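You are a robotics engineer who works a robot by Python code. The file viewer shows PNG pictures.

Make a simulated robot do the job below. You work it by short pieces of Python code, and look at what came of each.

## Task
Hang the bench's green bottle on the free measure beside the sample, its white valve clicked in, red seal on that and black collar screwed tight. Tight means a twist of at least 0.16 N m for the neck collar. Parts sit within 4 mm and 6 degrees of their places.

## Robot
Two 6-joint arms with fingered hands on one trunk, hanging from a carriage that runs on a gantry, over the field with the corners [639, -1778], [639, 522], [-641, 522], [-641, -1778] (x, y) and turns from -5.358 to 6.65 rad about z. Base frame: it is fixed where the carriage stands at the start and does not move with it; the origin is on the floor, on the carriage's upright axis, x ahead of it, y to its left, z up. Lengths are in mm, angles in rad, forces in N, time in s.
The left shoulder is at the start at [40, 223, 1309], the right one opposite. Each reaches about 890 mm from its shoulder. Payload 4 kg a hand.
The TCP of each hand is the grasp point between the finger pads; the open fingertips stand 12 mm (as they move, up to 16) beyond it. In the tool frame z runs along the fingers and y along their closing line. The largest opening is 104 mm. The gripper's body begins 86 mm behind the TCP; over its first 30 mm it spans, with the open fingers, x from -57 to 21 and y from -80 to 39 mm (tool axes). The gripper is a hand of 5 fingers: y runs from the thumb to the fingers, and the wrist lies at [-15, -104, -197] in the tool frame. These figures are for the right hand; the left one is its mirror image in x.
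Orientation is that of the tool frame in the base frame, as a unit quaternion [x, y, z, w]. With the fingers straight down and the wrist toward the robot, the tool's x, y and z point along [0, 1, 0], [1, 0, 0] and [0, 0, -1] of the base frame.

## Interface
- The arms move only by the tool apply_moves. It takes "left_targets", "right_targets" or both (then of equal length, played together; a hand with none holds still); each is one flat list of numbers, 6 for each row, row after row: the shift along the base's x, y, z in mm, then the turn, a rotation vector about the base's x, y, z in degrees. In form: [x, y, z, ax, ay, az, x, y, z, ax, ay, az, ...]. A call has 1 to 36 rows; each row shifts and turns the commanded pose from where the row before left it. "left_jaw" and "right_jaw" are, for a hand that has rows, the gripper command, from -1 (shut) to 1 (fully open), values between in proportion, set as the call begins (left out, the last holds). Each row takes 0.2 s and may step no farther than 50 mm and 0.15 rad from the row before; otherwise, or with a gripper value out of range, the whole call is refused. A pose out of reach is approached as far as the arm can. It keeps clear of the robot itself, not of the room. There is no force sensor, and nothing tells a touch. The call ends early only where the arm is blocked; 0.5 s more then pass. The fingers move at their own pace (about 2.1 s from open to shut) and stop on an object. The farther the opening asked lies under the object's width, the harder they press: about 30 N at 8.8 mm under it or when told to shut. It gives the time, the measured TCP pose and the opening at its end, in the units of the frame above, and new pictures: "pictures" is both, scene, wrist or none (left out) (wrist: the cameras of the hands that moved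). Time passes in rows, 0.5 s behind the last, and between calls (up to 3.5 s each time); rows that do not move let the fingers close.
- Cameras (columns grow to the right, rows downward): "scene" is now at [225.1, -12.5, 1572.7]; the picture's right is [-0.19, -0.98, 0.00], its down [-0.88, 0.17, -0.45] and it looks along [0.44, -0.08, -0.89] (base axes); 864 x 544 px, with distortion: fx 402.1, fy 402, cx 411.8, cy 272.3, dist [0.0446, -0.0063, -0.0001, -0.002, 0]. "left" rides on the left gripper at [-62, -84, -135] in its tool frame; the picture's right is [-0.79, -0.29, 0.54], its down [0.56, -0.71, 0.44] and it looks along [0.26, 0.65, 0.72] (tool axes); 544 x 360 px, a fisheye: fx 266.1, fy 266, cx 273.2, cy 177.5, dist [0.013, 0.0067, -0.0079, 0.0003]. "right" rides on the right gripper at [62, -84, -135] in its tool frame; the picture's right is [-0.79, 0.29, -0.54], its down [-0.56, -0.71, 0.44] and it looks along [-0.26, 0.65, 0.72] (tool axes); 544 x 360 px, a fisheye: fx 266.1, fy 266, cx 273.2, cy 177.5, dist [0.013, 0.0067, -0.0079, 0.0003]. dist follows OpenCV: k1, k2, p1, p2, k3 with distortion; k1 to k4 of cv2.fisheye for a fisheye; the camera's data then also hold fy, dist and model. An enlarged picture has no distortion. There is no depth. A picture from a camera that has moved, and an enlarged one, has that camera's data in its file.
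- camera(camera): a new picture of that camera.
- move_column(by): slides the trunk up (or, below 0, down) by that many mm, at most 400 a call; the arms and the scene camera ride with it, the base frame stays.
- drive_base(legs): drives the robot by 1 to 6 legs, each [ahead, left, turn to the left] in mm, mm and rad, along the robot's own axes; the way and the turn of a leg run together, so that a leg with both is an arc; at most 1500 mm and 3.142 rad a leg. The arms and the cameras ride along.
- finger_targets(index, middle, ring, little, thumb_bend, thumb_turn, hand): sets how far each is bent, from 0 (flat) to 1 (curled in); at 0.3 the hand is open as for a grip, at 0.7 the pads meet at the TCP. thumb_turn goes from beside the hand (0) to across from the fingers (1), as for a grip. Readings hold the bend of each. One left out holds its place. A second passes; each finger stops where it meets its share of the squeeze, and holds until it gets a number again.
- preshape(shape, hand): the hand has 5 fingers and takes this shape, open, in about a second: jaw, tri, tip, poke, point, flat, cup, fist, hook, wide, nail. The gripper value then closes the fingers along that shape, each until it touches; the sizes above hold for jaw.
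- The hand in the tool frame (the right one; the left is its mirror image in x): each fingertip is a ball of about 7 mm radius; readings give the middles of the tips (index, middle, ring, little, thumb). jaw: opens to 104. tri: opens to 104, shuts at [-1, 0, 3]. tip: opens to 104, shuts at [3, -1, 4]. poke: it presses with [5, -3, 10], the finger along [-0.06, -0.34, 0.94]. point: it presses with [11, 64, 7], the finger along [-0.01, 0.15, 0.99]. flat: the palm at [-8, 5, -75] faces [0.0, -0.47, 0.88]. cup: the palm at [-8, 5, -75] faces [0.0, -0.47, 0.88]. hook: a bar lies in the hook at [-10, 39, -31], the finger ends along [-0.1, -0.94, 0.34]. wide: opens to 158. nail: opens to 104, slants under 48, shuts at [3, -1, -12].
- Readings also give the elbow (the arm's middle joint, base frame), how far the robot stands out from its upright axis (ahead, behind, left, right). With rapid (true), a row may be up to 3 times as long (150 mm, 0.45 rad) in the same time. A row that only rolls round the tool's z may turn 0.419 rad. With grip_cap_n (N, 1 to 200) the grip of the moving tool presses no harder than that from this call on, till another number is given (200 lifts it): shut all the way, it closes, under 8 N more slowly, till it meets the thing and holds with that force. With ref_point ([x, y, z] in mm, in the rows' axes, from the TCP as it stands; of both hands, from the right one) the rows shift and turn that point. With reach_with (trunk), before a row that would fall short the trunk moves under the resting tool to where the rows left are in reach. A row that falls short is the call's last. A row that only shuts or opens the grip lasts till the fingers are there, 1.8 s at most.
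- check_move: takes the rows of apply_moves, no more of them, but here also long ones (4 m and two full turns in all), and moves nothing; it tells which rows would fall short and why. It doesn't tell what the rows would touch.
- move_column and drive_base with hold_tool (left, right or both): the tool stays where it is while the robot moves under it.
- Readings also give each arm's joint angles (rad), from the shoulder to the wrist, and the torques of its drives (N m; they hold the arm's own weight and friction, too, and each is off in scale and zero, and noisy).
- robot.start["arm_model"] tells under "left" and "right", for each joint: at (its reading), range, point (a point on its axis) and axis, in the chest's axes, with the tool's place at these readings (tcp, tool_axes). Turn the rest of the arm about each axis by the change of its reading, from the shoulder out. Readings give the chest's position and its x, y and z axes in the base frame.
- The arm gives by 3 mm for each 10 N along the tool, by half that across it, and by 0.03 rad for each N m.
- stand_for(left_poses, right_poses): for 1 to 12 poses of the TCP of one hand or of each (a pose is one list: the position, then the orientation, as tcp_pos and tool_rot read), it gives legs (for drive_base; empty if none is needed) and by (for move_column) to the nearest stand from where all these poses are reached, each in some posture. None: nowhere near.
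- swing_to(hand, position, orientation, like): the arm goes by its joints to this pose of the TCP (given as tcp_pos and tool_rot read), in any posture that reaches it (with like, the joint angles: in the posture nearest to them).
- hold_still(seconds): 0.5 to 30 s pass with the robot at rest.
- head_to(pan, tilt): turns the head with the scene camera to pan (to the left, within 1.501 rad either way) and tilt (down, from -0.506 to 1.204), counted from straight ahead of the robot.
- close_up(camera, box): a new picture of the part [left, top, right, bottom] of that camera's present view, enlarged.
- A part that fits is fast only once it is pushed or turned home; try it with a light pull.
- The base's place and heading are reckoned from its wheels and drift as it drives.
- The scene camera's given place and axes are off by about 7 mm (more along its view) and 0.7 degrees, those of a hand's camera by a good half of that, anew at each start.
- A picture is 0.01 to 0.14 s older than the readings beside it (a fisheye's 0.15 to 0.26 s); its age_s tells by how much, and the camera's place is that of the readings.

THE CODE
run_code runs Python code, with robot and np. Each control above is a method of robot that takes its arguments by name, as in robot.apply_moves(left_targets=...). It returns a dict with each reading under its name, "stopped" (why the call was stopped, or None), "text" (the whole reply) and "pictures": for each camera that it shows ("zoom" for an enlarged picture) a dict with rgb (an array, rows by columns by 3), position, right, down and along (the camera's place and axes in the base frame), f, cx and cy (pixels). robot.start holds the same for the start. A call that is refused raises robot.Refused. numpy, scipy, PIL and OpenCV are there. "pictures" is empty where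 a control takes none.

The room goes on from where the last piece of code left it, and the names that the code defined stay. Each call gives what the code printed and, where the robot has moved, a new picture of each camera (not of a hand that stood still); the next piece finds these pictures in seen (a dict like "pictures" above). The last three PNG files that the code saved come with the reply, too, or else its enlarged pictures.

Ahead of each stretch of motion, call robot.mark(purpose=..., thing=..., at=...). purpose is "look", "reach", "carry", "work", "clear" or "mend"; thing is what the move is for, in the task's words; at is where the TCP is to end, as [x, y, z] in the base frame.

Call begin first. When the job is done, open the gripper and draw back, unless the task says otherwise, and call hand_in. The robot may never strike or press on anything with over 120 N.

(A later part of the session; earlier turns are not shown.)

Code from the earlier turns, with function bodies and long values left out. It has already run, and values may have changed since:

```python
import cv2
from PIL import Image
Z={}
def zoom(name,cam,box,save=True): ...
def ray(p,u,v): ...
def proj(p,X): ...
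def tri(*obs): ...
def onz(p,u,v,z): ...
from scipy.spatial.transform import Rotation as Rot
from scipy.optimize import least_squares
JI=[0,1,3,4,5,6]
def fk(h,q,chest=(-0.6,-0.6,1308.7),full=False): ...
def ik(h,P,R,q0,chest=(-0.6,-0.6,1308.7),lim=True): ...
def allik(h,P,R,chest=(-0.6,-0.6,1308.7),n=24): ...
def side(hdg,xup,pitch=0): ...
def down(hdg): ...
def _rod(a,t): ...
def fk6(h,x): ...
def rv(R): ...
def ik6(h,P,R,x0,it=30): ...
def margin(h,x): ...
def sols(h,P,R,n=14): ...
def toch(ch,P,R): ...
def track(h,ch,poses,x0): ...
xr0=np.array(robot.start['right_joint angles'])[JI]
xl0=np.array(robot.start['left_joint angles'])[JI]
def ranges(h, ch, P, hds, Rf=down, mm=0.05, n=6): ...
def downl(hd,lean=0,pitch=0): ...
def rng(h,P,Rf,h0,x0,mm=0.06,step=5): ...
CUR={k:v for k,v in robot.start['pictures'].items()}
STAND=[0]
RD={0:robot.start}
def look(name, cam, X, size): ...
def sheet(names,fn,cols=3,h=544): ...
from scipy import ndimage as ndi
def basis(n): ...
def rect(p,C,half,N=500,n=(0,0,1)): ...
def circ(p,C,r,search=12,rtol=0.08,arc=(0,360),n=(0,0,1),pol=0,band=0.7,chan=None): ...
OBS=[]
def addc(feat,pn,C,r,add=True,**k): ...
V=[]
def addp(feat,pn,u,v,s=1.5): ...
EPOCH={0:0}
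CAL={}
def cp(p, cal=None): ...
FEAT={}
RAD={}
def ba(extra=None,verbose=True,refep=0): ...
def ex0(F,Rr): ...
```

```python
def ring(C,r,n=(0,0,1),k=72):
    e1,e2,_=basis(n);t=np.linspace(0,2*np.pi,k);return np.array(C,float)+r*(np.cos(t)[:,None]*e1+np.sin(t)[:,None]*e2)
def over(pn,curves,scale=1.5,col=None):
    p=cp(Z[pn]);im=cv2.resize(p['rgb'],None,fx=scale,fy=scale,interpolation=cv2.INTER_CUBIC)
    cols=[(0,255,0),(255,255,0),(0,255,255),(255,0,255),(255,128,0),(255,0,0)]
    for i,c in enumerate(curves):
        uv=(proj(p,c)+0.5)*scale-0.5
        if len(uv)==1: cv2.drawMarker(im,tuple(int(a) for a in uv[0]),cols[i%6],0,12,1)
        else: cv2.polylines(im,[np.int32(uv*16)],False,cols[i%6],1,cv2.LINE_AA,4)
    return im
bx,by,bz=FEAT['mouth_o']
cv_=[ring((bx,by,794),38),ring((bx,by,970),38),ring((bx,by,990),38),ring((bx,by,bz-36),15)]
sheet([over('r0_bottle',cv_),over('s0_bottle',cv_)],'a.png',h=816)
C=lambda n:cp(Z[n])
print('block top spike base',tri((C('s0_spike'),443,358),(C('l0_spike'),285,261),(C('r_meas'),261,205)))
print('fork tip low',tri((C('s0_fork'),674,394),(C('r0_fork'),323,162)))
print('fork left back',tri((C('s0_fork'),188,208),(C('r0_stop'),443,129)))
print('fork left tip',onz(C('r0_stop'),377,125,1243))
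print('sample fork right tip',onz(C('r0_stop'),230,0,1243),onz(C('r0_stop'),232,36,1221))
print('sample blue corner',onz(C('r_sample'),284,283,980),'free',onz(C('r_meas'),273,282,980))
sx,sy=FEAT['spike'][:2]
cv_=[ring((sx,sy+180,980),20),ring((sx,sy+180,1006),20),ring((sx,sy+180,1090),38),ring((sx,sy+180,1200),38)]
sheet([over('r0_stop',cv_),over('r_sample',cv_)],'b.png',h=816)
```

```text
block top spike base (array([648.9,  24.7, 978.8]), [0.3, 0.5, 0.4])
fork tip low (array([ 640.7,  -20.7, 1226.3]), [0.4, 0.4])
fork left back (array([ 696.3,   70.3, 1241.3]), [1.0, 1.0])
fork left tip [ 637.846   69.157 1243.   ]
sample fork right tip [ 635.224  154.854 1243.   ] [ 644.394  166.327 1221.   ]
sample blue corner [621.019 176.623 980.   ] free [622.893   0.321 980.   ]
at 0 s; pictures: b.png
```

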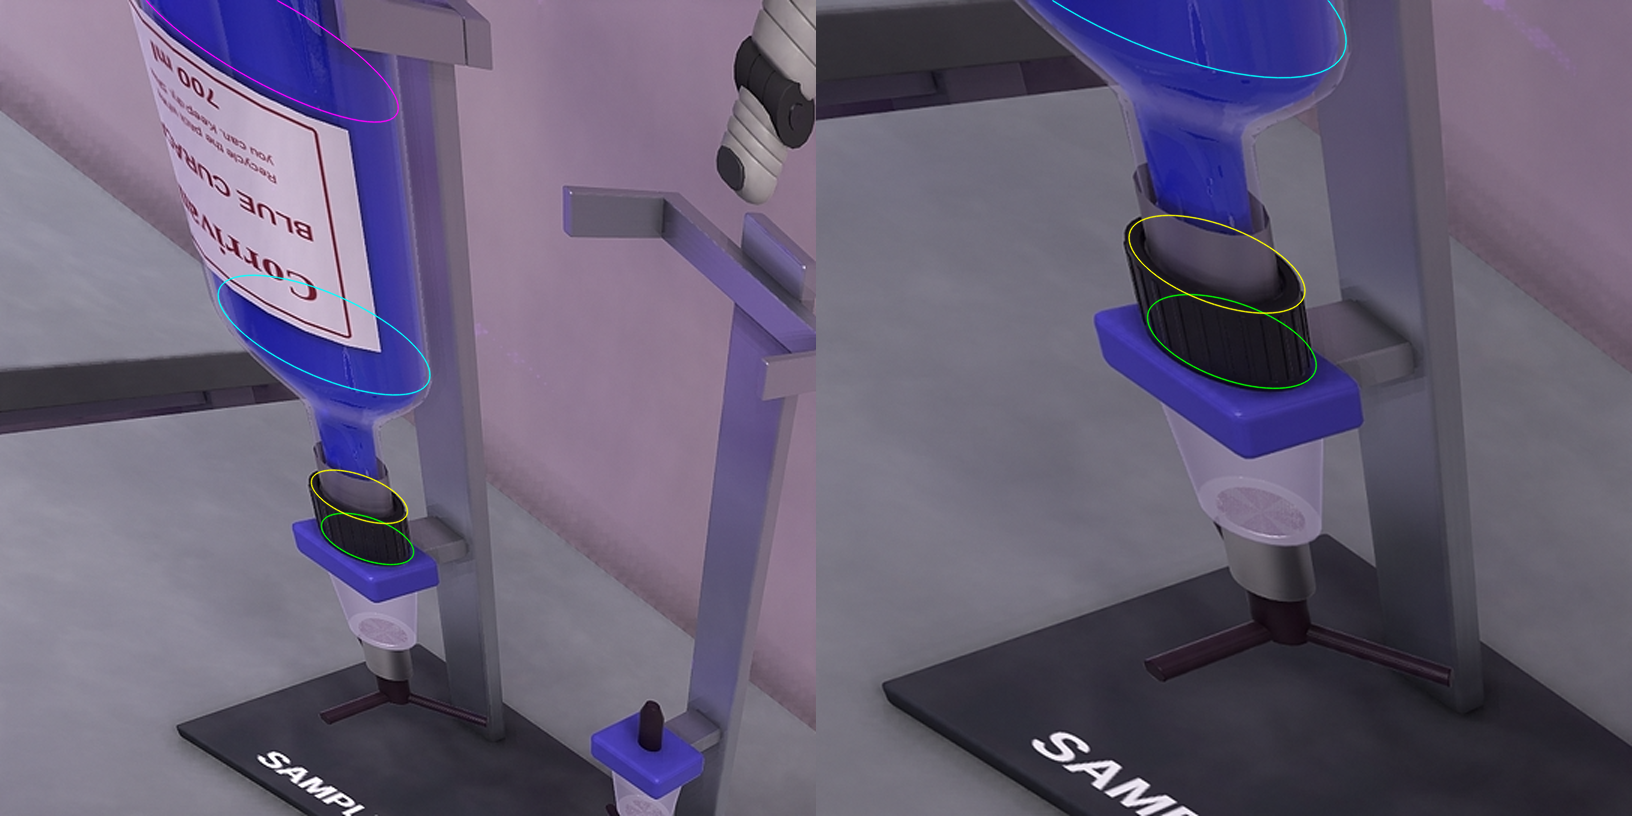

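View /workdir/runs/start0/a.png

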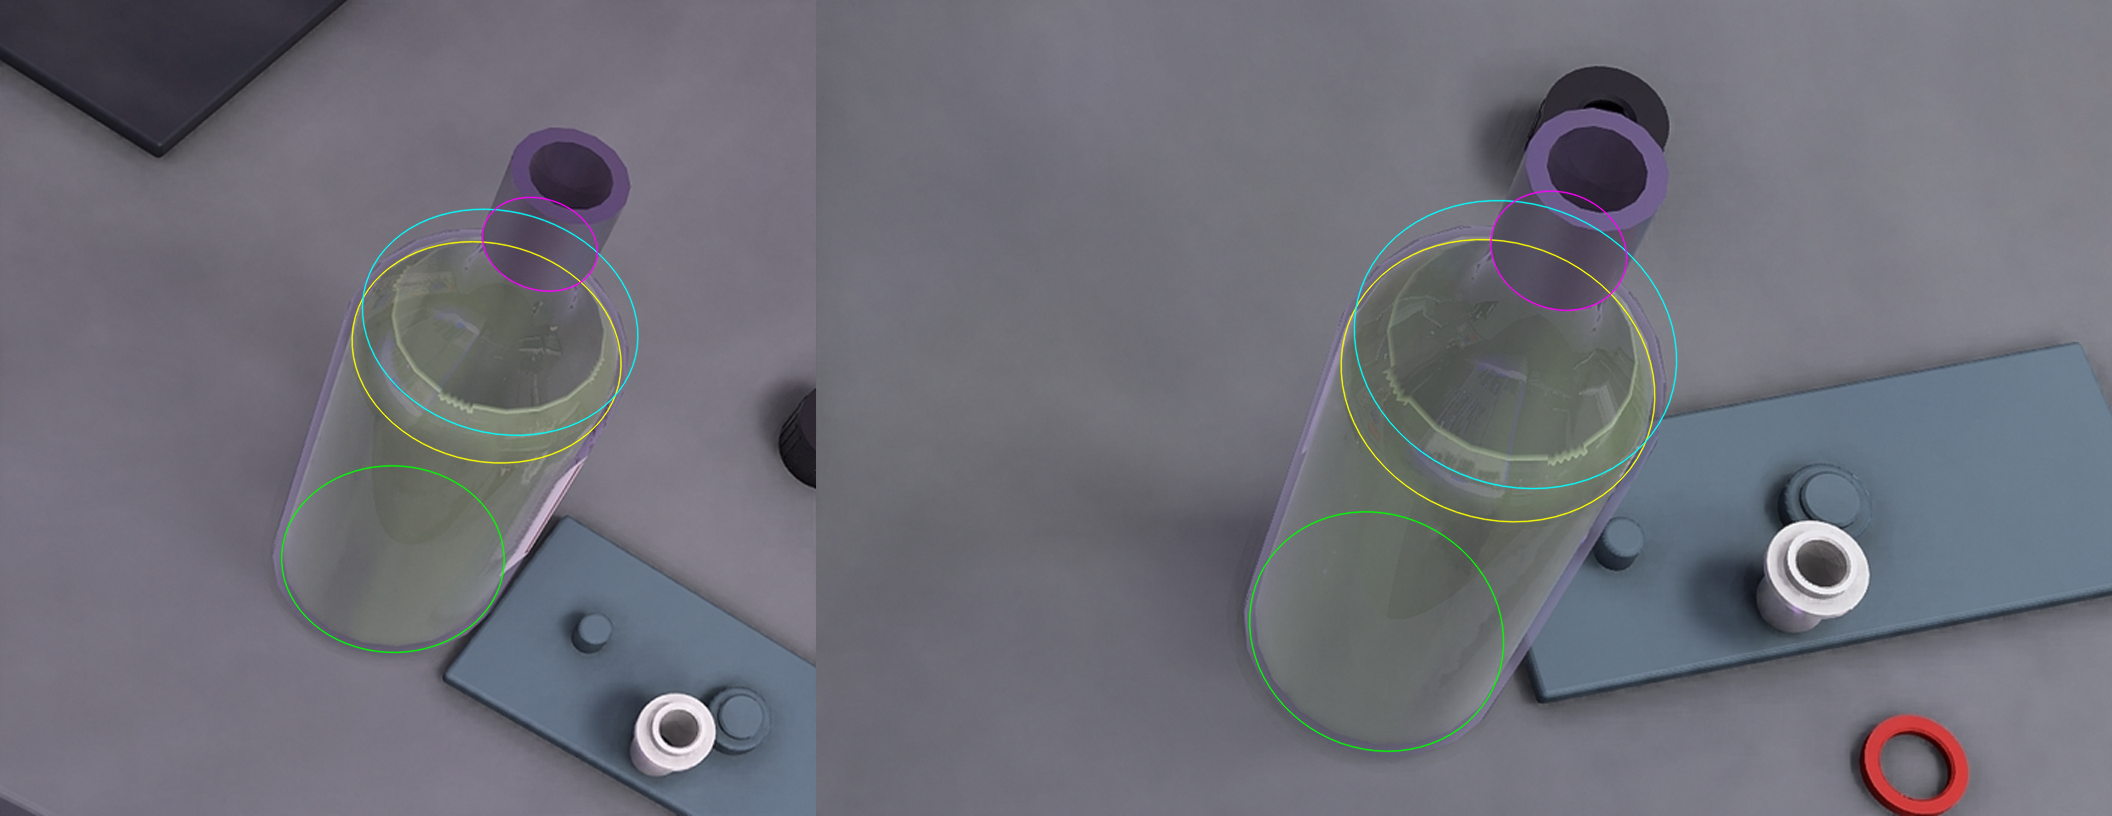

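```python
S0=robot.start['pictures']['scene'];S0['cam']='scene';S0['stand']=0
print('bench back',onz(cp(S0),562,129,794),onz(cp(S0),130,188,794),'front',onz(cp(S0),682,351,794),'wall/floor',onz(cp(S0),790,213,0))
B=np.array([478.4,-217.9]);XL=[0,-0.25,1.0,1.8,-0.9,-0.7];XR=[0.3,0.1,1.4,-2.4,1.6,1.9]
for ch in [(78,-57,1500),(78,-57,1475),(90,-57,1490),(78,-70,1490)]:
    print(ch)
    for hd in (-115,-105,-95,-85):
        R=side(hd,False);o=[]
        for d in (25,-60):
            x,e=ik6('left',*toch(ch,np.r_[B,943]+d*R[:,2],R),XL,60);o.append((x.round(2).tolist(),round(e,1),round(margin('left',x),2)))
        print('  L',hd,o)
    for nm,P in dict(mouth=(478,-218,1070),above=(478,-218,1140),valve=(460,-339,832),seal=(406,-360,800),collar=(622,-330,812)).items():
        print('  R',nm,rng('right',np.array(P)-ch,down,60,XR) or rng('right',np.array(P)-ch,down,35,XR))
ch=(78,-57,1620)
for z in (1118,1160):
  for hd in (-20,-10,0,10,20):
    R=side(hd,True);o=[]
    for d in (25,-90):
        x,e=ik6('left',*toch(ch,np.array([649,25,z])+d*R[:,2],R),[0.08,0.02,1.12,2.04,-0.74,2.56],60);o.append((x.round(2).tolist(),round(e,1),round(margin('left',x),2)))
    print('hang',z,hd,o)
```

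```text
bench back [ 962.718 -564.972  794.   ] [968.594 522.649 794.   ] front [ 347.574 -578.396  794.   ] wall/floor [  987.338 -1959.444     0.   ]
(78, -57, 1500)
  L -115 [([0.24, -0.28, 0.79, 1.47, -1.12, -0.55], np.float64(22.9), 0.12), ([0.48, -0.14, 0.4, 1.65, -1.25, -0.72], np.float64(33.9), 0.26)]
  L -105 [([0.49, -0.26, 0.19, 1.85, -1.07, -1.01], np.float64(6.3), 0.14), ([0.39, -0.14, 0.46, 1.78, -1.16, -0.79], np.float64(0.0), 0.26)]
  L -95 [([0.26, -0.29, 0.55, 1.87, -0.95, -0.94], np.float64(0.0), 0.11), ([0.12, -0.17, 0.87, 1.78, -1.0, -0.69], np.float64(0.0), 0.23)]
  L -85 [([0.15, -0.31, 0.67, 2.01, -0.85, -1.04], np.float64(0.0), 0.09), ([-0.02, -0.2, 1.02, 1.88, -0.88, -0.77], np.float64(0.0), 0.2)]
  R mouth [20, 105]
  R above [30, 90]
  R valve [5, 155]
  R seal [0, 160]
  R collar None
(78, -57, 1475)
  L -115 [([0.46, -0.28, 0.38, 1.61, -1.16, -0.76], np.float64(0.6), 0.13), ([0.58, -0.15, 0.24, 1.68, -1.27, -0.78], np.float64(2.7), 0.21)]
  L -105 [([0.21, -0.31, 0.79, 1.58, -1.04, -0.63], np.float64(0.0), 0.09), ([0.2, -0.17, 0.9, 1.63, -1.12, -0.52], np.float64(0.0), 0.23)]
  L -95 [([0.09, -0.33, 0.92, 1.65, -0.91, -0.68], np.float64(0.0), 0.07), ([0.03, -0.2, 1.1, 1.66, -0.98, -0.53], np.float64(0.0), 0.2)]
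  L -85 [([0.01, -0.36, 0.98, 1.78, -0.79, -0.81], np.float64(0.0), 0.04), ([-0.1, -0.24, 1.21, 1.75, -0.85, -0.61], np.float64(0.0), 0.17)]
  R mouth [25, 100]
  R above [35, 90]
  R valve [5, 155]
  R seal [5, 160]
  R collar [0, 45]
(90, -57, 1490)
  L -115 [([0.44, -0.27, 0.37, 1.62, -1.15, -0.8], np.float64(5.7), 0.13), ([0.35, -0.16, 0.66, 1.58, -1.24, -0.58], np.float64(7.1), 0.24)]
  L -105 [([0.24, -0.29, 0.66, 1.65, -1.04, -0.74], np.float64(0.0), 0.11), ([0.21, -0.16, 0.81, 1.67, -1.13, -0.61], np.float64(0.0), 0.24)]
  L -95 [([0.11, -0.32, 0.82, 1.72, -0.92, -0.78], np.float64(0.0), 0.08), ([0.04, -0.19, 1.03, 1.72, -0.99, -0.61], np.float64(0.0), 0.21)]
  L -85 [([0.03, -0.34, 0.88, 1.88, -0.81, -0.91], np.float64(0.0), 0.06), ([-0.09, -0.22, 1.14, 1.82, -0.87, -0.7], np.float64(0.0), 0.18)]
  R mouth [25, 105]
  R above [35, 90]
  R valve [5, 155]
  R seal [0, 160]
  R collar [0, 40]
(78, -70, 1490)
  L -115 [([0.48, -0.25, 0.33, 1.64, -1.17, -0.81], np.float64(17.2), 0.16), ([0.53, -0.13, 0.31, 1.67, -1.28, -0.75], np.float64(24.8), 0.27)]
  L -105 [([0.28, -0.27, 0.62, 1.68, -1.06, -0.75], np.float64(0.0), 0.13), ([0.26, -0.14, 0.75, 1.7, -1.15, -0.62], np.float64(0.0), 0.26)]
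  L -95 [([0.14, -0.29, 0.81, 1.74, -0.93, -0.76], np.float64(0.0), 0.11), ([0.07, -0.16, 1.0, 1.74, -1.0, -0.6], np.float64(0.0), 0.24)]
  L -85 [([0.05, -0.32, 0.88, 1.88, -0.82, -0.88], np.float64(0.0), 0.08), ([-0.06, -0.19, 1.12, 1.83, -0.87, -0.68], np.float64(0.0), 0.21)]
  R mouth [20, 100]
  R above [30, 90]
  R valve [5, 155]
  R seal [5, 160]
  R collar [0, 35]
hang 1118 -20 [([0.3, 0.05, 1.02, 1.77, -1.04, 2.85], np.float64(0.0), 0.16), ([-0.06, 0.15, 1.45, 1.84, -1.02, 2.93], np.float64(0.0), 0.07)]
hang 1118 -10 [([0.2, 0.01, 1.16, 1.77, -0.84, 2.85], np.float64(0.0), 0.15), ([-0.15, 0.06, 1.56, 1.78, -0.83, 2.91], np.float64(0.0), 0.09)]
hang 1118 0 [([0.13, -0.04, 1.24, 1.79, -0.66, 2.81], np.float64(0.0), 0.19), ([-0.22, -0.06, 1.61, 1.74, -0.67, 2.85], np.float64(0.0), 0.15)]
hang 1118 10 [([0.08, -0.1, 1.28, 1.87, -0.48, 2.69], np.float64(0.0), 0.31), ([-0.25, -0.18, 1.61, 1.78, -0.52, 2.7], np.float64(0.0), 0.22)]
hang 1118 20 [([0.07, -0.13, 1.25, 2.19, -0.35, 2.36], np.float64(0.0), 0.27), ([-0.24, -0.26, 1.54, 2.06, -0.4, 2.35], np.float64(0.0), 0.14)]
hang 1160 -20 [([0.22, 0.04, 1.28, 1.66, -1.01, 3.05], np.float64(0.0), -0.05), ([-0.11, 0.16, 1.65, 1.76, -0.98, 3.1], np.float64(0.0), -0.09)]
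hang 1160 -10 [([0.13, -0.01, 1.39, 1.6, -0.82, 3.07], np.float64(0.0), -0.07), ([-0.2, 0.04, 1.74, 1.64, -0.81, 3.1], np.float64(0.0), -0.1)]
hang 1160 0 [([0.07, -0.08, 1.46, 1.54, -0.64, 3.08], np.float64(0.0), -0.07), ([-0.27, -0.11, 1.79, 1.53, -0.67, 3.07], np.float64(0.0), -0.06)]
hang 1160 10 [([0.03, -0.16, 1.5, 1.5, -0.46, 3.04], np.float64(0.0), -0.04), ([-0.3, -0.26, 1.79, 1.47, -0.53, 2.97], np.float64(0.0), 0.04)]
hang 1160 20 [([0.0, -0.23, 1.5, 1.55, -0.29, 2.92], np.float64(0.0), 0.08), ([-0.31, -0.38, 1.75, 1.58, -0.39, 2.74], np.float64(0.0), 0.02)]
at 0 s; pictures: none, as the robot has not moved
```

```python
def handpts(h):
    # (x,y,z,r) for the right hand, tool frame
    L=[(11,58,3,9),(-10,59,4,9),(-31,59,0,9),(-52,55,-18,9),(0,-60,2,9),(11,62,-35,12),(-10,62,-35,12),(-31,62,-35,12),(-50,58,-45,12),(0,-56,-35,13),(0,-50,-75,18),
       (5,35,-80,18),(-40,30,-85,18),(-18,-10,-110,40),(-15,-55,-140,42),(62,-84,-135,25),(-15,-104,-197,50)]
    L=np.array(L,float)
    if h=='left': L[:,0]*=-1
    return L
def segd(P,a,b):
    a=np.array(a,float);b=np.array(b,float);t=np.clip((P-a)@(b-a)/((b-a)@(b-a)),0,1);return np.linalg.norm(P-a-t[:,None]*(b-a),axis=1)
OB=dict(body=((478,-218,800),(478,-218,972),41),neck=((478,-218,980),(478,-218,1072),15),post=((715,25,800),(715,25,1270),22),forkR=((640,-21,1235),(700,-21,1235),12),forkL=((640,70,1235),(700,70,1235),12),
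        meas=((649,25,860),(649,25,1000),40),sample=((649,205,860),(649,205,1240),45))
def armpts(h,x,ch):
    p,R,PP,A=fk6(h,x);L=handpts(h);W=L[:,:3]@R.T+p;r=list(L[:,3]);W=list(W)
    for a,b,rr in ((PP[1],PP[2],60),(PP[2],PP[4],52)):
        for t in np.linspace(0,1,6): W.append(a+(b-a)*t);r.append(rr)
    Rc=_rod((0,0,1),ch[3]);return np.array(W)@Rc.T+np.array(ch[:3]),np.array(r)
def clear(h,x,ch,skip=()):
    W,r=armpts(h,x,ch);d={k:(segd(W,a,b)-r-rr).min() for k,(a,b,rr) in OB.items() if k not in skip}
    m=(W[:,0]>348-r);d['bench']=(W[m,2]-r[m]-794).min() if m.any() else 999;d['wall']=(985-W[:,0]-r).min()
    k=min(d,key=d.get);return k,round(float(d[k]))
def world(h,x,ch):
    p,R,_,_=fk6(h,x);Rc=_rod((0,0,1),ch[3]);return Rc@p+np.array(ch[:3]),Rc@R
psi=np.radians(18);c2=B-_rod((0,0,1),psi)[:2,:2]@np.array([395,-155]);CH=(c2[0],c2[1],1490,psi);print(CH)
for nm,P in dict(mouth=(478,-218,1070),above=(478,-218,1125),valve=(460,-339,832),seal=(406,-360,800),collar=(622,-330,812)).items():
    print('  R',nm,rng('right',toch(CH,P,np.eye(3))[0],down,50,XR))
Rg=side(-82,False)
for d in (25,-60):
    x,e=ik6('left',*toch(CH,np.r_[B,943]+d*Rg[:,2],Rg),XL,60);print(x,e,clear('left',x,CH,('body',)))
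for Pe in [np.r_[B,943]-110*Rg[:,2],np.r_[B,1080]-200*Rg[:,2]]:
    xe,e=ik6('left',*toch(CH,Pe,Rg),XL,60);print('end',Pe,xe,e)
    for t in np.linspace(0,1,11):
        x=xl0+(xe-xl0)*t;print('  ',world('left',x,CH)[0].round(),clear('left',x,CH))
for Pe,hd in [((440,-380,1000),55),((430,-420,1150),55)]:
    xe,e=ik6('right',*toch(CH,Pe,down(hd)),XR,60);print('end',Pe,xe,e)
    for t in np.linspace(0,1,11):
        x=xr0+(xe-xr0)*t;print('  ',world('right',x,CH)[0].round(),clear('right',x,CH))
```

```text
(np.float64(54.83504193529751), np.float64(-192.54795275235546), 1490, np.float64(0.3141592653589793))
  R mouth [25, 100]
  R above [30, 95]
  R valve [5, 160]
  R seal [5, 160]
  R collar [0, 50]
[ 0.189 -0.293  0.743  1.69  -0.987 -0.744] 0.020336564474735835 ('neck', 40)
[ 0.136 -0.163  0.911  1.7   -1.069 -0.596] 0.005191989484865169 ('neck', 62)
end [ 463.091 -108.971  943.   ] [ 0.14  -0.076  0.934  1.752 -1.116 -0.557] 0.028282629065640358
   [ 674.  -38. 1506.] ('post', 204)
   [ 739.    9. 1454.] ('post', 150)
   [ 786.   54. 1403.] ('post', 87)
   [ 816.   90. 1354.] ('post', 63)
   [ 828.  108. 1304.] ('post', 37)
   [ 824.  105. 1251.] ('forkL', -7)
   [ 801.   80. 1192.] ('forkL', -22)
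   [ 756.   38. 1126.] ('post', -15)
   [ 685.  -13. 1057.] ('post', -15)
   [586. -65. 993.] ('meas', -23)
   [ 463. -109.  943.] ('body', 72)
end [ 450.565  -19.846 1080.   ] [-0.063  0.088  1.672  1.639 -1.091  0.043] 0.006944347388877564
   [ 674.  -38. 1506.] ('post', 204)
   [ 737.   24. 1467.] ('post', 158)
   [ 777.   89. 1436.] ('post', 117)
   [ 793.  143. 1411.] ('post', 115)
   [ 790.  176. 1391.] ('sample', 98)
   [ 772.  181. 1367.] ('sample', 42)
   [ 741.  160. 1333.] ('sample', -7)
   [ 697.  119. 1284.] ('sample', -40)
   [ 636.   69. 1220.] ('sample', -5)
   [ 554.   20. 1149.] ('forkL', 53)
   [ 451.  -20. 1080.] ('meas', 98)
end (440, -380, 1000) [-0.514  0.878  1.911 -2.024  0.707  2.569] 0.00012020633445447523
   [ 437. -430. 1517.] ('neck', 455)
   [ 475. -391. 1495.] ('neck', 428)
   [ 515. -360. 1470.] ('neck', 386)
   [ 555. -342. 1438.] ('neck', 335)
   [ 589. -338. 1394.] ('neck', 281)
   [ 611. -345. 1336.] ('neck', 231)
   [ 613. -358. 1266.] ('neck', 186)
   [ 594. -372. 1191.] ('neck', 139)
   [ 555. -381. 1117.] ('neck', 95)
   [ 501. -383. 1052.] ('neck', 73)
   [ 440. -380. 1000.] ('body', 62)
end (430, -420, 1150) [-0.712  2.251  2.47  -3.176  0.408  4.937] 73.2432234553303
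   [ 437. -430. 1517.] ('neck', 455)
   [ 492. -415. 1498.] ('wall', 422)
   [ 549. -415. 1484.] ('wall', 382)
   [ 594. -426. 1474.] ('wall', 355)
   [ 622. -441. 1460.] ('wall', 340)
   [ 634. -451. 1433.] ('wall', 333)
   [ 633. -453. 1388.] ('neck', 313)
   [ 619. -441. 1327.] ('neck', 268)
   [ 584. -417. 1259.] ('neck', 206)
   [ 525. -387. 1197.] ('neck', 145)
   [ 447. -360. 1153.] ('neck', 94)
at 0 s; pictures: none, as the robot has not moved
```

```python
def swingeval(h,xa,xe,ch):
    ts=np.linspace(0,1,21);Ps=np.array([world(h,xa+(xe-xa)*t,ch)[0] for t in ts])
    dev=segd(Ps,Ps[0],Ps[-1]).max();sink=min(Ps[0,2],Ps[-1,2])-Ps[:,2].min()
    cl=min((clear(h,xa+(xe-xa)*t,ch) for t in ts),key=lambda a:a[1])
    return round(dev),round(sink),cl,round(np.linalg.norm(np.diff(Ps,axis=0),axis=1).sum())
pre=np.r_[B,943]-110*Rg[:,2];out=[]
for x_ in (300,380,460,540):
  for y_ in (-200,-100,0,100):
    for z_ in (1200,1300,1400):
      for hd in (-100,-82,-60):
        Pe=np.array([x_,y_,z_]);xe,e=ik6('left',*toch(CH,Pe,side(hd,False)),[0,0,1.9,1.4,-1.1,0.4],60)
        if e>0.5 or margin('left',xe)<0.1: continue
        r=swingeval('left',xl0,xe,CH);out.append((r[3]+round(np.linalg.norm(Pe-pre)),Pe.tolist(),hd,xe.round(2).tolist(),r))
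for o in sorted([o for o in out if o[4][2][1]>50],key=lambda o:o[0])[:14]: print(o)
print()
for o in sorted(out,key=lambda o:o[4][0])[:6]: print(o)
out=[]
for x_ in (400,460,520):
  for y_ in (-500,-430,-370):
    for z_ in (1000,1060,1120):
      for hd in (50,70,90):
        Pe=np.array([x_,y_,z_]);xe,e=ik6('right',*toch(CH,Pe,down(hd)),XR,60)
        if e>0.5 or margin('right',xe)<0.1: continue
        r=swingeval('right',xr0,xe,CH);out.append((r[3]+round(np.linalg.norm(Pe-[460,-339,900])),Pe.tolist(),hd,xe.round(2).tolist(),r))
for o in sorted([o for o in out if o[4][2][1]>90],key=lambda o:o[0])[:10]: print(o)
```

```text
(1027, [380, -100, 1200], -82, [-0.36, -0.21, 2.3, 1.25, -1.27, 0.37], (202, 0, ('forkR', 73), 757))
(1066, [380, -100, 1200], -100, [-0.15, -0.08, 2.14, 1.44, -1.47, 0.41], (204, 0, ('forkR', 64), 796))
(1120, [460, -100, 1300], -100, [0.14, -0.21, 2.12, 1.29, -1.56, 0.68], (197, 0, ('forkR', 87), 763))
(1121, [380, 0, 1200], -100, [-0.07, 0.34, 2.01, 1.82, -1.28, 0.37], (271, 0, ('sample', 55), 830))
(1139, [460, 0, 1300], -82, [0.04, 0.16, 2.25, 1.36, -1.13, 0.8], (260, 0, ('forkL', 91), 766))
(1156, [460, 0, 1300], -100, [0.23, 0.22, 2.01, 1.67, -1.35, 0.67], (256, 0, ('forkL', 82), 783))
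(1159, [300, -100, 1200], -100, [-0.38, 0.06, 2.32, 1.56, -1.39, 0.38], (226, 0, ('sample', 88), 854))
(1171, [380, -100, 1300], -100, [-0.06, -0.13, 2.37, 1.37, -1.55, 0.73], (198, 0, ('forkR', 146), 804))
(1194, [460, 100, 1300], -60, [-0.12, 0.4, 2.33, 1.13, -0.68, 1.04], (307, 0, ('sample', 83), 780))
(1203, [460, 100, 1300], -100, [0.32, 0.5, 1.79, 1.99, -1.33, 0.52], (303, 0, ('sample', 61), 789))
(1209, [460, 100, 1300], -82, [0.1, 0.59, 2.06, 1.82, -0.91, 0.65], (321, 0, ('sample', 64), 795))
(1217, [540, -100, 1400], -100, [0.48, -0.28, 1.96, 1.2, -1.57, 0.86], (228, 0, ('forkR', 104), 753))
(1227, [540, 0, 1400], -82, [0.4, -0.01, 2.12, 1.17, -1.31, 1.0], (265, 0, ('forkL', 102), 751))
(1229, [380, 0, 1300], -100, [0.0, 0.46, 2.25, 1.84, -1.17, 0.66], (288, 0, ('sample', 123), 847))

(967, [460, -100, 1200], -82, [-0.13, -0.27, 2.09, 1.16, -1.27, 0.39], (191, 0, ('forkR', 22), 710))
(941, [540, -100, 1200], -82, [0.09, -0.29, 1.84, 1.12, -1.2, 0.38], (194, 0, ('forkR', -3), 673))
(1120, [460, -100, 1300], -100, [0.14, -0.21, 2.12, 1.29, -1.56, 0.68], (197, 0, ('forkR', 87), 763))
(1171, [380, -100, 1300], -100, [-0.06, -0.13, 2.37, 1.37, -1.55, 0.73], (198, 0, ('forkR', 146), 804))
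(1008, [460, -100, 1200], -100, [0.07, -0.15, 1.9, 1.37, -1.47, 0.39], (199, 0, ('forkR', 12), 751))
(1027, [380, -100, 1200], -82, [-0.36, -0.21, 2.3, 1.25, -1.27, 0.37], (202, 0, ('forkR', 73), 757))
(766, [520, -370, 1120], 70, [-0.14, 0.99, 1.87, -1.74, 1.1, 2.39], (141, 0, ('neck', 92), 536))
(774, [460, -430, 1060], 90, [-0.43, 1.11, 1.76, -1.42, 1.01, 1.76], (153, 0, ('neck', 122), 590))
(774, [520, -430, 1120], 90, [-0.16, 1.09, 1.68, -1.44, 1.24, 1.84], (138, 0, ('neck', 139), 528))
(783, [520, -430, 1120], 70, [-0.43, 1.33, 1.81, -1.34, 0.76, 2.15], (143, 0, ('neck', 144), 537))
(787, [460, -430, 1060], 70, [-0.67, 1.31, 1.87, -1.36, 0.54, 2.07], (161, 0, ('neck', 121), 603))
(791, [520, -370, 1060], 50, [-0.25, 0.9, 1.89, -2.04, 0.92, 2.75], (165, 0, ('neck', 97), 617))
(799, [520, -430, 1060], 90, [-0.13, 0.93, 1.56, -1.57, 1.27, 1.74], (158, 0, ('neck', 128), 605))
(806, [460, -430, 1000], 90, [-0.34, 0.89, 1.61, -1.58, 1.11, 1.65], (174, 0, ('body', 105), 671))
(807, [520, -430, 1060], 70, [-0.3, 1.04, 1.69, -1.56, 0.93, 2.08], (163, 0, ('body', 133), 613))
(817, [400, -430, 1000], 90, [-0.59, 1.0, 1.77, -1.5, 0.9, 1.66], (174, 0, ('neck', 100), 669))
at 0 s; pictures: none, as the robot has not moved
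```

```python
LAST=[robot.start]
def newstand(r,cams=('scene','right','left'),drove=False):
    s=STAND[0]+1;EPOCH[s]=EPOCH[STAND[0]]+(1 if drove else 0);STAND[0]=s;RD[s]=r;LAST[0]=r
    for c in cams:
        p=r['pictures'].get(c) if r.get('pictures') else None
        if p is None: p=robot.camera(camera=c)['pictures'][c]
        p['cam']=c;p['stand']=s;CUR[c]=p;Z['%s%d'%(c[0].upper(),s)]=p
    return s
def show(r):
    for k in ('stopped','clock','left_tcp_pos','left_tool_rot','left_opening','left_joint angles','right_tcp_pos','right_tool_rot','right_opening','right_joint angles','chest position','robot x, y, heading'): print(k,r.get(k),end='; ')
    print()
def look(name,cam,X,size):
    p=CUR[cam];u,v=proj(cp(p),X)[0];H,W=p['rgb'].shape[:2]
    w=size;h=size*(544/864 if cam=='scene' else 1)
    box=[int(max(0,u-w/2)),int(max(0,v-h/2)),int(min(W,u+w/2)),int(min(H,v+h/2))]
    z=robot.close_up(camera=cam,box=box)['pictures']['zoom'];z['cam']=cam;z['stand']=STAND[0];Z[name]=z
    return z
robot.mark(purpose='reach',thing='green bottle',at=[482,-243,943])
r=robot.move_column(by=181);show(r);s=newstand(r)
def visible(cam,X,m=8):
    p=CUR[cam];u,v=proj(cp(p),X)[0];H,W=p['rgb'].shape[:2];d=np.array(X)-p['position']
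    return m<u<W-m and m<v<H-m and d@p['along']/np.linalg.norm(d)>0.5
def grab(feats,cams=('scene','right','left'),mm=70):
    names=[]
    for c in cams:
        for f in feats:
            X=FEAT[f]
            if not visible(c,X): continue
            d=np.linalg.norm(X-CUR[c]['position']);sz=max(CUR[c]['f']*mm/d*(1.6 if c=='scene' else 1.15),40 if c!='scene' else 90)
            n='%s%d_%s'%(c[0],STAND[0],f)
            try: look(n,c,X,sz);names.append(n)
            except robot.Refused as e: print(n,e)
    return names
N1=grab(['mouth_o','flange','seal_o','collar','spike']);sheet(N1,'g1.png',cols=5,h=280)
```

```text
stopped None; clock 2.8; left_tcp_pos [636.7, -44.8, 1505.7]; left_tool_rot [0.707, 0.707, 0.001, 0.0]; left_opening 103.6; left_joint angles [1.396, -0.398, 0.0, 1.168, 2.833, 1.941, -2.978]; right_tcp_pos [289.7, -344.7, 1517.1]; right_tool_rot [0.707, 0.707, 0.001, 0.0]; right_opening 103.4; right_joint angles [0.859, 1.724, 0.0, 2.19, -1.323, 1.656, -2.527]; chest position [-0.2, 0.3, 1489.5]; robot x, y, heading [-5.9, 0.5, -0.004];
at 3 s; pictures: scene, right, left
```

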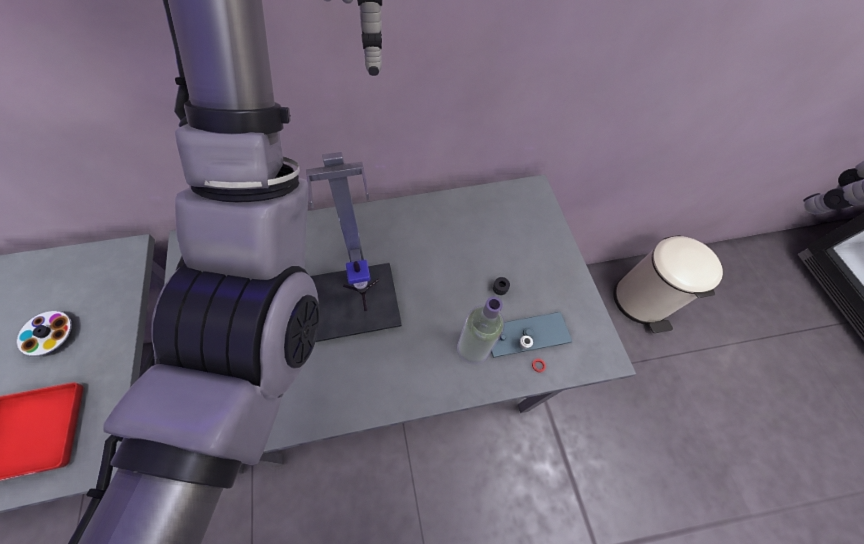

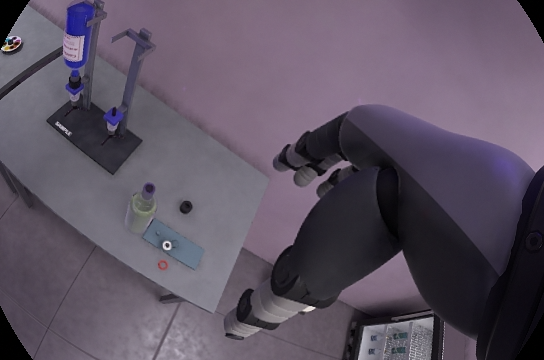

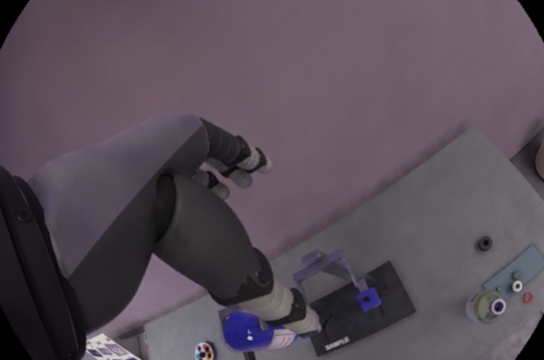

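```python
def addc(feat,pn,C,r,add=True,quiet=False,**k):
    o=circ(cp(Z[pn]),C,r,**k)
    if not quiet: print(feat,pn,o['C'].round(2),'r %.2f rms %.2f n %d'%(o['r'],o['rms'],o['n']))
    if add:
        OBS[:]=[q for q in OBS if not(q[0]==feat and q[1]==pn)];OBS.append((feat,pn,o['uv'],o['ang'],0.7))
    cv2.putText(o['vis'],feat+' '+pn,(5,25),0,0.8,(255,255,0),2)
    return o
RAD['spike']=3.7
def autofit(names,search=5,off=(0,0,0)):
    V=[]
    for n in names:
        f=n.split('_',1)[1]
        try:
            if f=='flange':
                o=addc(f,n,FEAT[f]+off,RAD[f],search=search,rtol=0.02);V.append(o['vis'])
                V.append(addc('stub',n,o['C']+[0,0,4],RAD['stub'],search=0.6,rtol=0.02,band=0.5)['vis'])
            elif f=='seal_o': V.append(addc(f,n,FEAT[f]+off,RAD[f],search=search,rtol=0.02,chan=(1,-.5,0),pol=1)['vis'])
            elif f=='collar':
                p=cp(Z[n]);d=FEAT[f]-p['position'];e1,e2,_=basis((0,0,1));a=np.degrees(np.arctan2(d@e2,d@e1))
                V.append(addc(f,n,FEAT[f]+off,RAD[f],search=search,rtol=0.01,arc=(a-80,a+80))['vis'])
            elif f=='spike':
                o=addc(f,n,FEAT[f]+off,3.7,search=search,rtol=0.15,add=False,band=0.5);V.append(o['vis']);addp(f,n,*o['uv'],1.5)
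            else: V.append(addc(f,n,FEAT[f]+off,RAD[f],search=search,rtol=0.02)['vis'])
        except Exception as e: print(n,'failed',e)
    return V
V=autofit(N1);sheet(V,'f1.png',cols=6,h=300)
```

```text
mouth_o s1_mouth_o [ 476.9  -216.98 1071.66] r 14.82 rms 0.14 n 119
flange s1_flange [ 458.94 -338.07  829.98] r 14.64 rms 0.11 n 118
stub s1_flange [ 459.   -338.05  833.98] r 9.89 rms 0.04 n 118
seal_o s1_seal_o [ 405.37 -359.15  798.04] r 14.91 rms 0.03 n 120
collar s1_collar [ 620.25 -329.5   819.18] r 19.91 rms 0.04 n 54
spike s1_spike [ 646.96   24.95 1009.42] r 3.73 rms 0.12 n 97
mouth_o r1_mouth_o [ 475.46 -218.58 1071.66] r 14.76 rms 0.10 n 120
flange r1_flange [ 456.92 -339.53  829.98] r 14.71 rms 0.13 n 118
stub r1_flange [ 457.04 -339.52  833.98] r 9.89 rms 0.08 n 116
seal_o r1_seal_o [ 403.26 -360.6   798.04] r 14.92 rms 0.04 n 120
collar r1_collar [ 617.92 -331.13  819.18] r 19.89 rms 0.08 n 54
spike r1_spike [ 644.76   21.8  1009.42] r 3.80 rms 0.10 n 83
mouth_o l1_mouth_o [ 477.08 -216.06 1071.66] r 14.83 rms 0.09 n 120
flange l1_flange [ 458.96 -336.8   829.98] r 14.67 rms 0.05 n 120
stub l1_flange [ 459.01 -336.78  833.98] r 9.90 rms 0.06 n 120
collar l1_collar [ 620.   -328.5   819.18] r 19.93 rms 0.05 n 54
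spike l1_spike [ 647.27   25.23 1009.42] r 3.73 rms 0.13 n 119
at 3 s; pictures: f1.png
```

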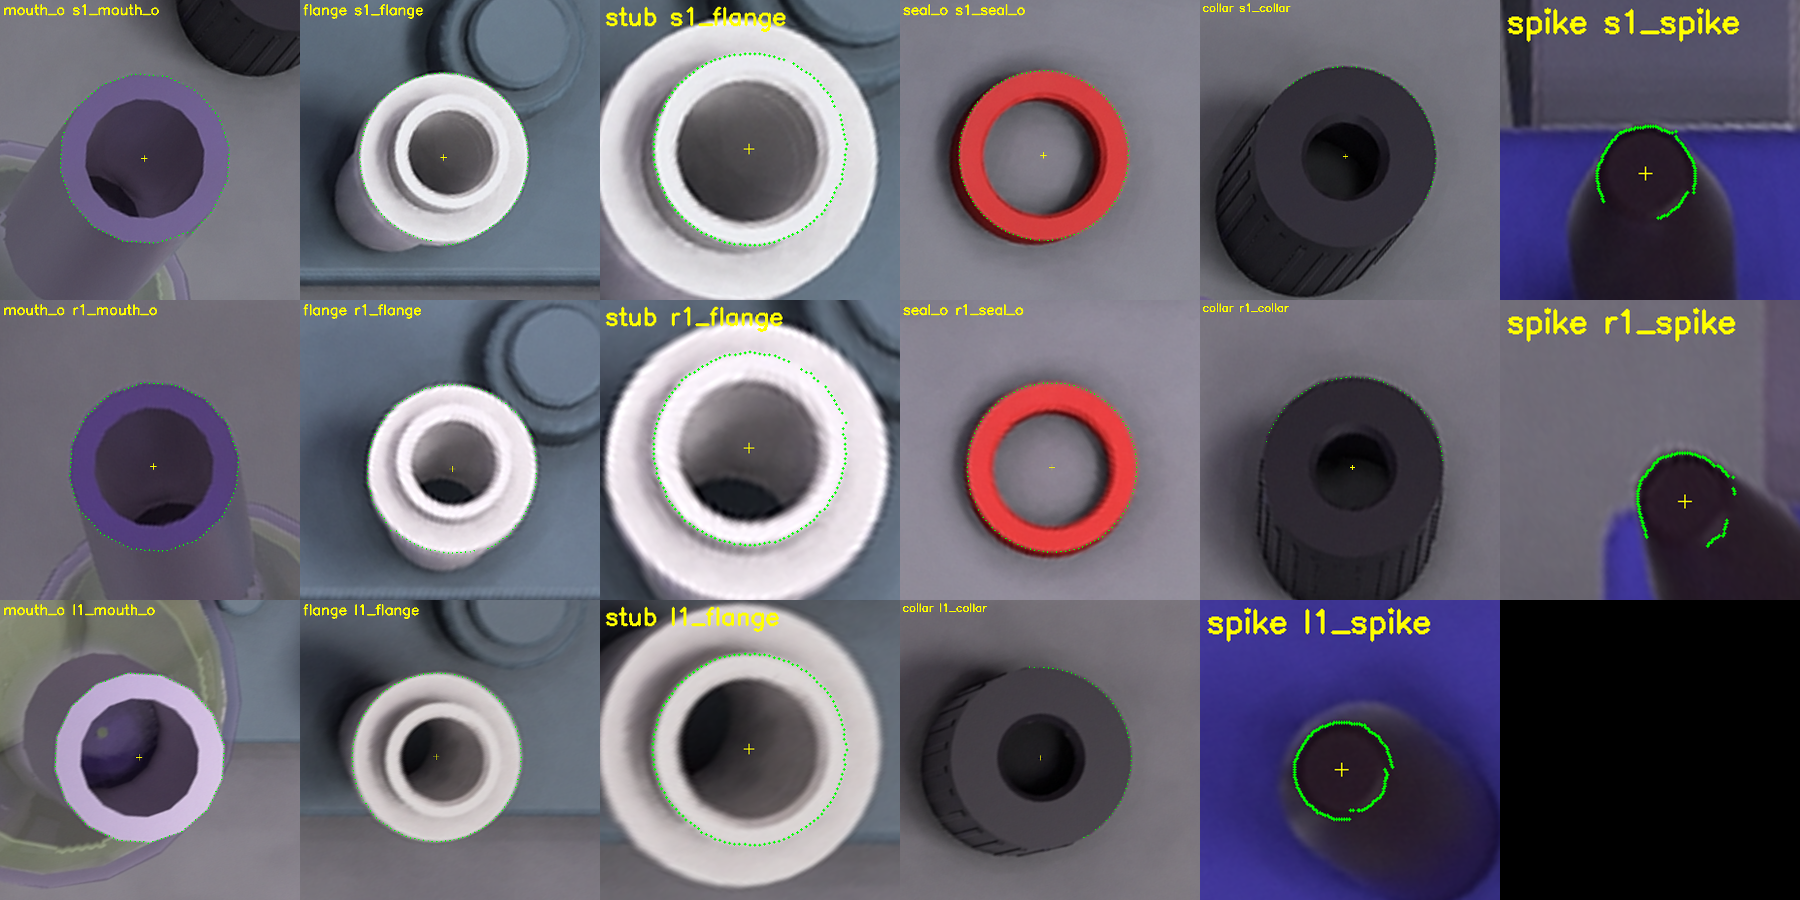

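```python
ba(ex0,verbose=False)
th=psi;Vm=np.array([[np.sin(th)/th,-(1-np.cos(th))/th],[(1-np.cos(th))/th,np.sin(th)/th]]);leg=np.linalg.solve(Vm,np.array(CH[:2]));print(leg)
r=robot.drive_base(legs=[[float(leg[0]),float(leg[1]),float(th)]]);show(r);print(r['chest axes']);s=newstand(r,drove=True)
N2=grab(['mouth_o','flange','seal_o','collar','spike'],mm=80)
```

```text
cost 18.1 n 96
scene [-1.309 -1.39  -1.13   0.015  0.006  0.001]
right [-2.183 -0.935  2.297  0.004  0.002 -0.005]
left [ 1.555 -0.89  -5.426  0.     0.     0.001]
collar [ 620.16 -329.66  828.76] +- [3.1 2.7 3.9] 19.76
flange [ 460.53 -338.13  838.75] +- [3.  2.5 3.8] 14.51
forkback [ 688.69  -24.35 1247.18] +- [2.8 2.4 2.9] 
forktip [ 634.89  -23.25 1246.77] +- [2.7 2.3 2.9] 
matFL [ 447.24 -258.87  808.56] +- [3.  2.6 4.5] 
matFR [ 447.32 -456.53  808.68] +- [3.2 2.9 4.5] 
mouth_o [ 477.72 -217.99 1077.38] +- [2.6 2.2 3. ] 14.7
plateBR [745.63 -57.94 810.47] +- [3.9 2.9 4.9] 
plateFL [568.58 280.63 810.55] +- [3.5 4.3 4.9] 
plateFR [566.36 -58.5  810.27] +- [3.4 2.9 4.8] 
seal_o [ 407.44 -359.03  807.06] +- [3.  2.6 4. ] 14.77
spike [ 646.59   21.45 1015.76] +- [2.8 2.5 3.3] 
stub [ 460.56 -338.11  842.75] +- [2.9 2.5 3.8] 9.79
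[  24.138 -199.575]
stopped None; clock 4.6; left_tcp_pos [674.6, -44.8, 1506.0]; left_tool_rot [0.587, 0.81, 0.001, 0.0]; left_opening 103.6; left_joint angles [1.398, -0.396, 0.0, 1.166, 2.834, 1.943, -2.978]; right_tcp_pos [436.4, -436.8, 1516.5]; right_tool_rot [0.588, 0.809, 0.0, 0.001]; right_opening 103.4; right_joint angles [0.852, 1.733, 0.0, 2.19, -1.319, 1.646, -2.529]; chest position [55.2, -200.7, 1489.9]; robot x, y, heading [52.9, -202.2, 0.318]; 
[[0.9512, 0.3086, 0.0], [-0.3086, 0.9512, 0.0], [0.0, 0.0, 1.0]]
at 5 s; pictures: scene, right, left, 057_zoom.png, 058_zoom.png, 059_zoom.png
```

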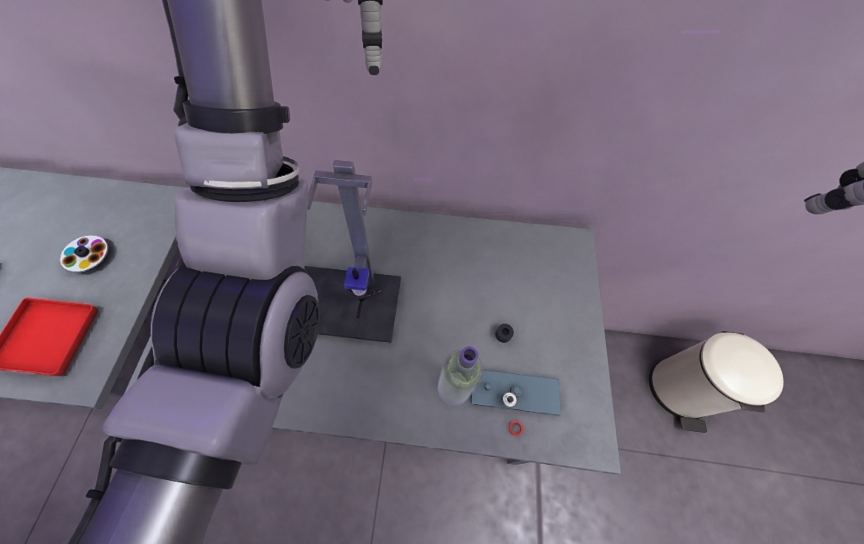

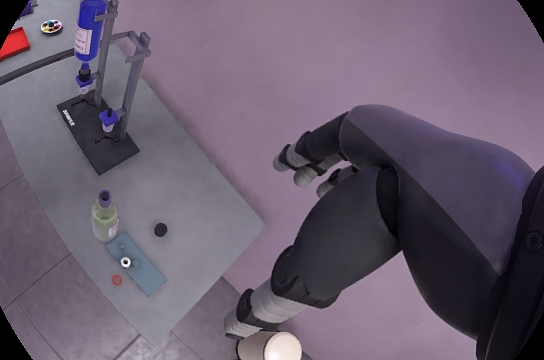

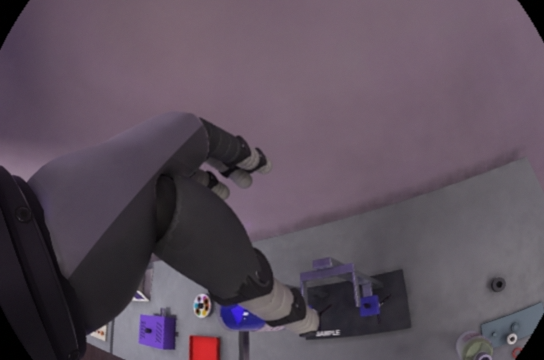

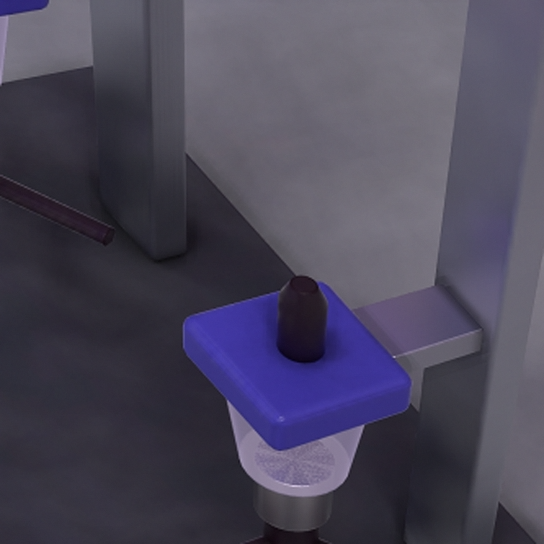

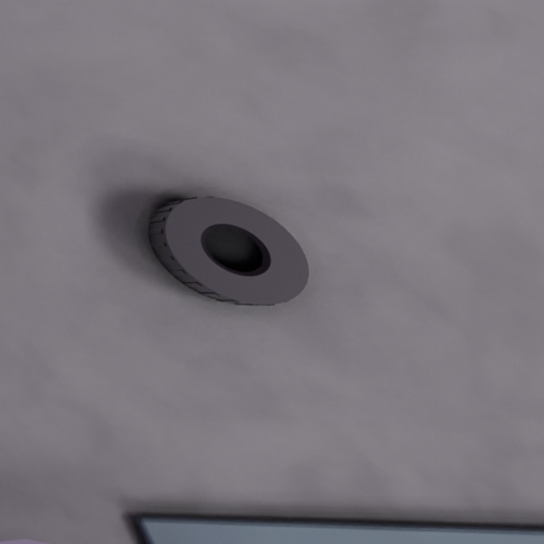

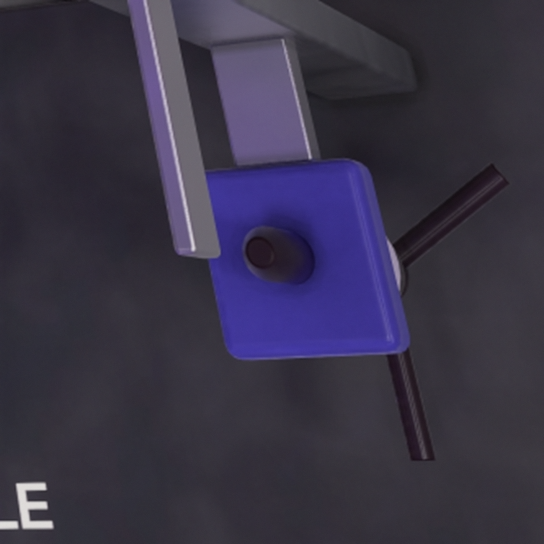

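```python
V=autofit(N2,search=12);sheet(V,'f2.png',cols=6,h=300)
ba(ex0,verbose=True,refep=1)
def chest(r=None):
    r=r or LAST[0];a=r['chest axes'][0];return (*r['chest position'],np.arctan2(a[1],a[0]))
def jn(h,r=None): return np.array((r or LAST[0])[h+'_joint angles'])[JI]
def q7(x): return [float(a) for a in np.insert(x,2,0)]
def quat(R): return [float(a) for a in Rot.from_matrix(R).as_quat()]
CH=chest();Pe=np.array([375,-115,1290.]);Re=side(-95,False)
xe,e=ik6('left',*toch(CH,Pe,Re),[0,0,1.9,1.4,-1.1,0.4],60);print(xe,e,swingeval('left',jn('left'),xe,CH))
```

```text
mouth_o s2_mouth_o [ 477.38 -219.32 1077.38] r 14.70 rms 0.09 n 120
flange s2_flange [ 460.08 -339.53  838.75] r 14.54 rms 0.16 n 113
stub s2_flange [ 460.14 -339.52  842.75] r 9.80 rms 0.03 n 116
seal_o s2_seal_o [ 407.   -360.48  807.06] r 14.79 rms 0.03 n 120
collar s2_collar [ 619.94 -331.09  828.76] r 19.73 rms 0.04 n 54
spike s2_spike [ 646.36   20.24 1015.76] r 3.72 rms 0.10 n 109
mouth_o r2_mouth_o [ 478.4  -215.55 1077.38] r 14.70 rms 0.11 n 120
flange r2_flange [ 460.81 -335.21  838.75] r 14.63 rms 0.09 n 120
stub r2_flange [ 460.96 -335.12  842.75] r 9.79 rms 0.05 n 120
seal_o r2_seal_o [ 407.82 -355.92  807.06] r 14.78 rms 0.04 n 120
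collar r2_collar [ 620.81 -326.87  828.76] r 19.77 rms 0.08 n 54
spike r2_spike [ 648.3    24.1  1015.76] r 3.80 rms 0.11 n 99
collar l2_collar [ 621.65 -329.65  828.76] r 19.82 rms 0.06 n 54
spike l2_spike [ 648.61   21.91 1015.76] r 3.72 rms 0.12 n 120
cost 24.7 n 135
scene [-1.99  -1.414 -1.334  0.015  0.006  0.002]
right [-2.051 -0.47   2.321  0.004  0.001 -0.005]
left [ 1.288 -1.029 -5.176 -0.001  0.     0.002]
('ep', 0) [ 0.237  0.824 -0.001]
collar [ 620.32 -328.94  828.23] +- [2.8 2.6 3.7] 19.77
flange [ 460.53 -337.3   838.05] +- [2.7 2.6 3.6] 14.54
forkback [ 689.5   -23.64 1246.9 ] +- [2.7 2.4 2.8] 
forktip [ 635.61  -22.48 1246.48] +- [2.5 2.4 2.8] 
matFL [ 447.33 -257.94  807.86] +- [2.8 2.7 4.2] 
matFR [ 447.17 -455.74  807.99] +- [3.  2.9 4.2] 
mouth_o [ 477.93 -217.26 1076.78] +- [2.5 2.3 2.9] 14.72
plateBR [746.25 -57.16 809.92] +- [3.5 2.9 4.8] 
plateFL [569.33 282.23 809.97] +- [3.5 4.2 4.8] 
plateFR [566.72 -57.45 809.7 ] +- [3.2 2.9 4.7] 
seal_o [ 407.39 -358.15  806.3 ] +- [2.8 2.6 3.7] 14.79
spike [ 647.42   22.45 1015.04] +- [2.7 2.6 3.2] 
stub [ 460.56 -337.27  842.09] +- [2.7 2.6 3.6] 9.8
    forkback r0_fork [-1.44  0.64]
    plateFR s_meas [ 0.15 -1.33]
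    plateFR l_neck [-1.35 -1.23]
    matFR l_neck [-1.32  0.67]
[-0.155 -0.209  2.425  1.277 -1.538  0.679] 0.022923178480222843 (188, 0, ('forkR', 142), 789)
at 5 s; pictures: f2.png
```

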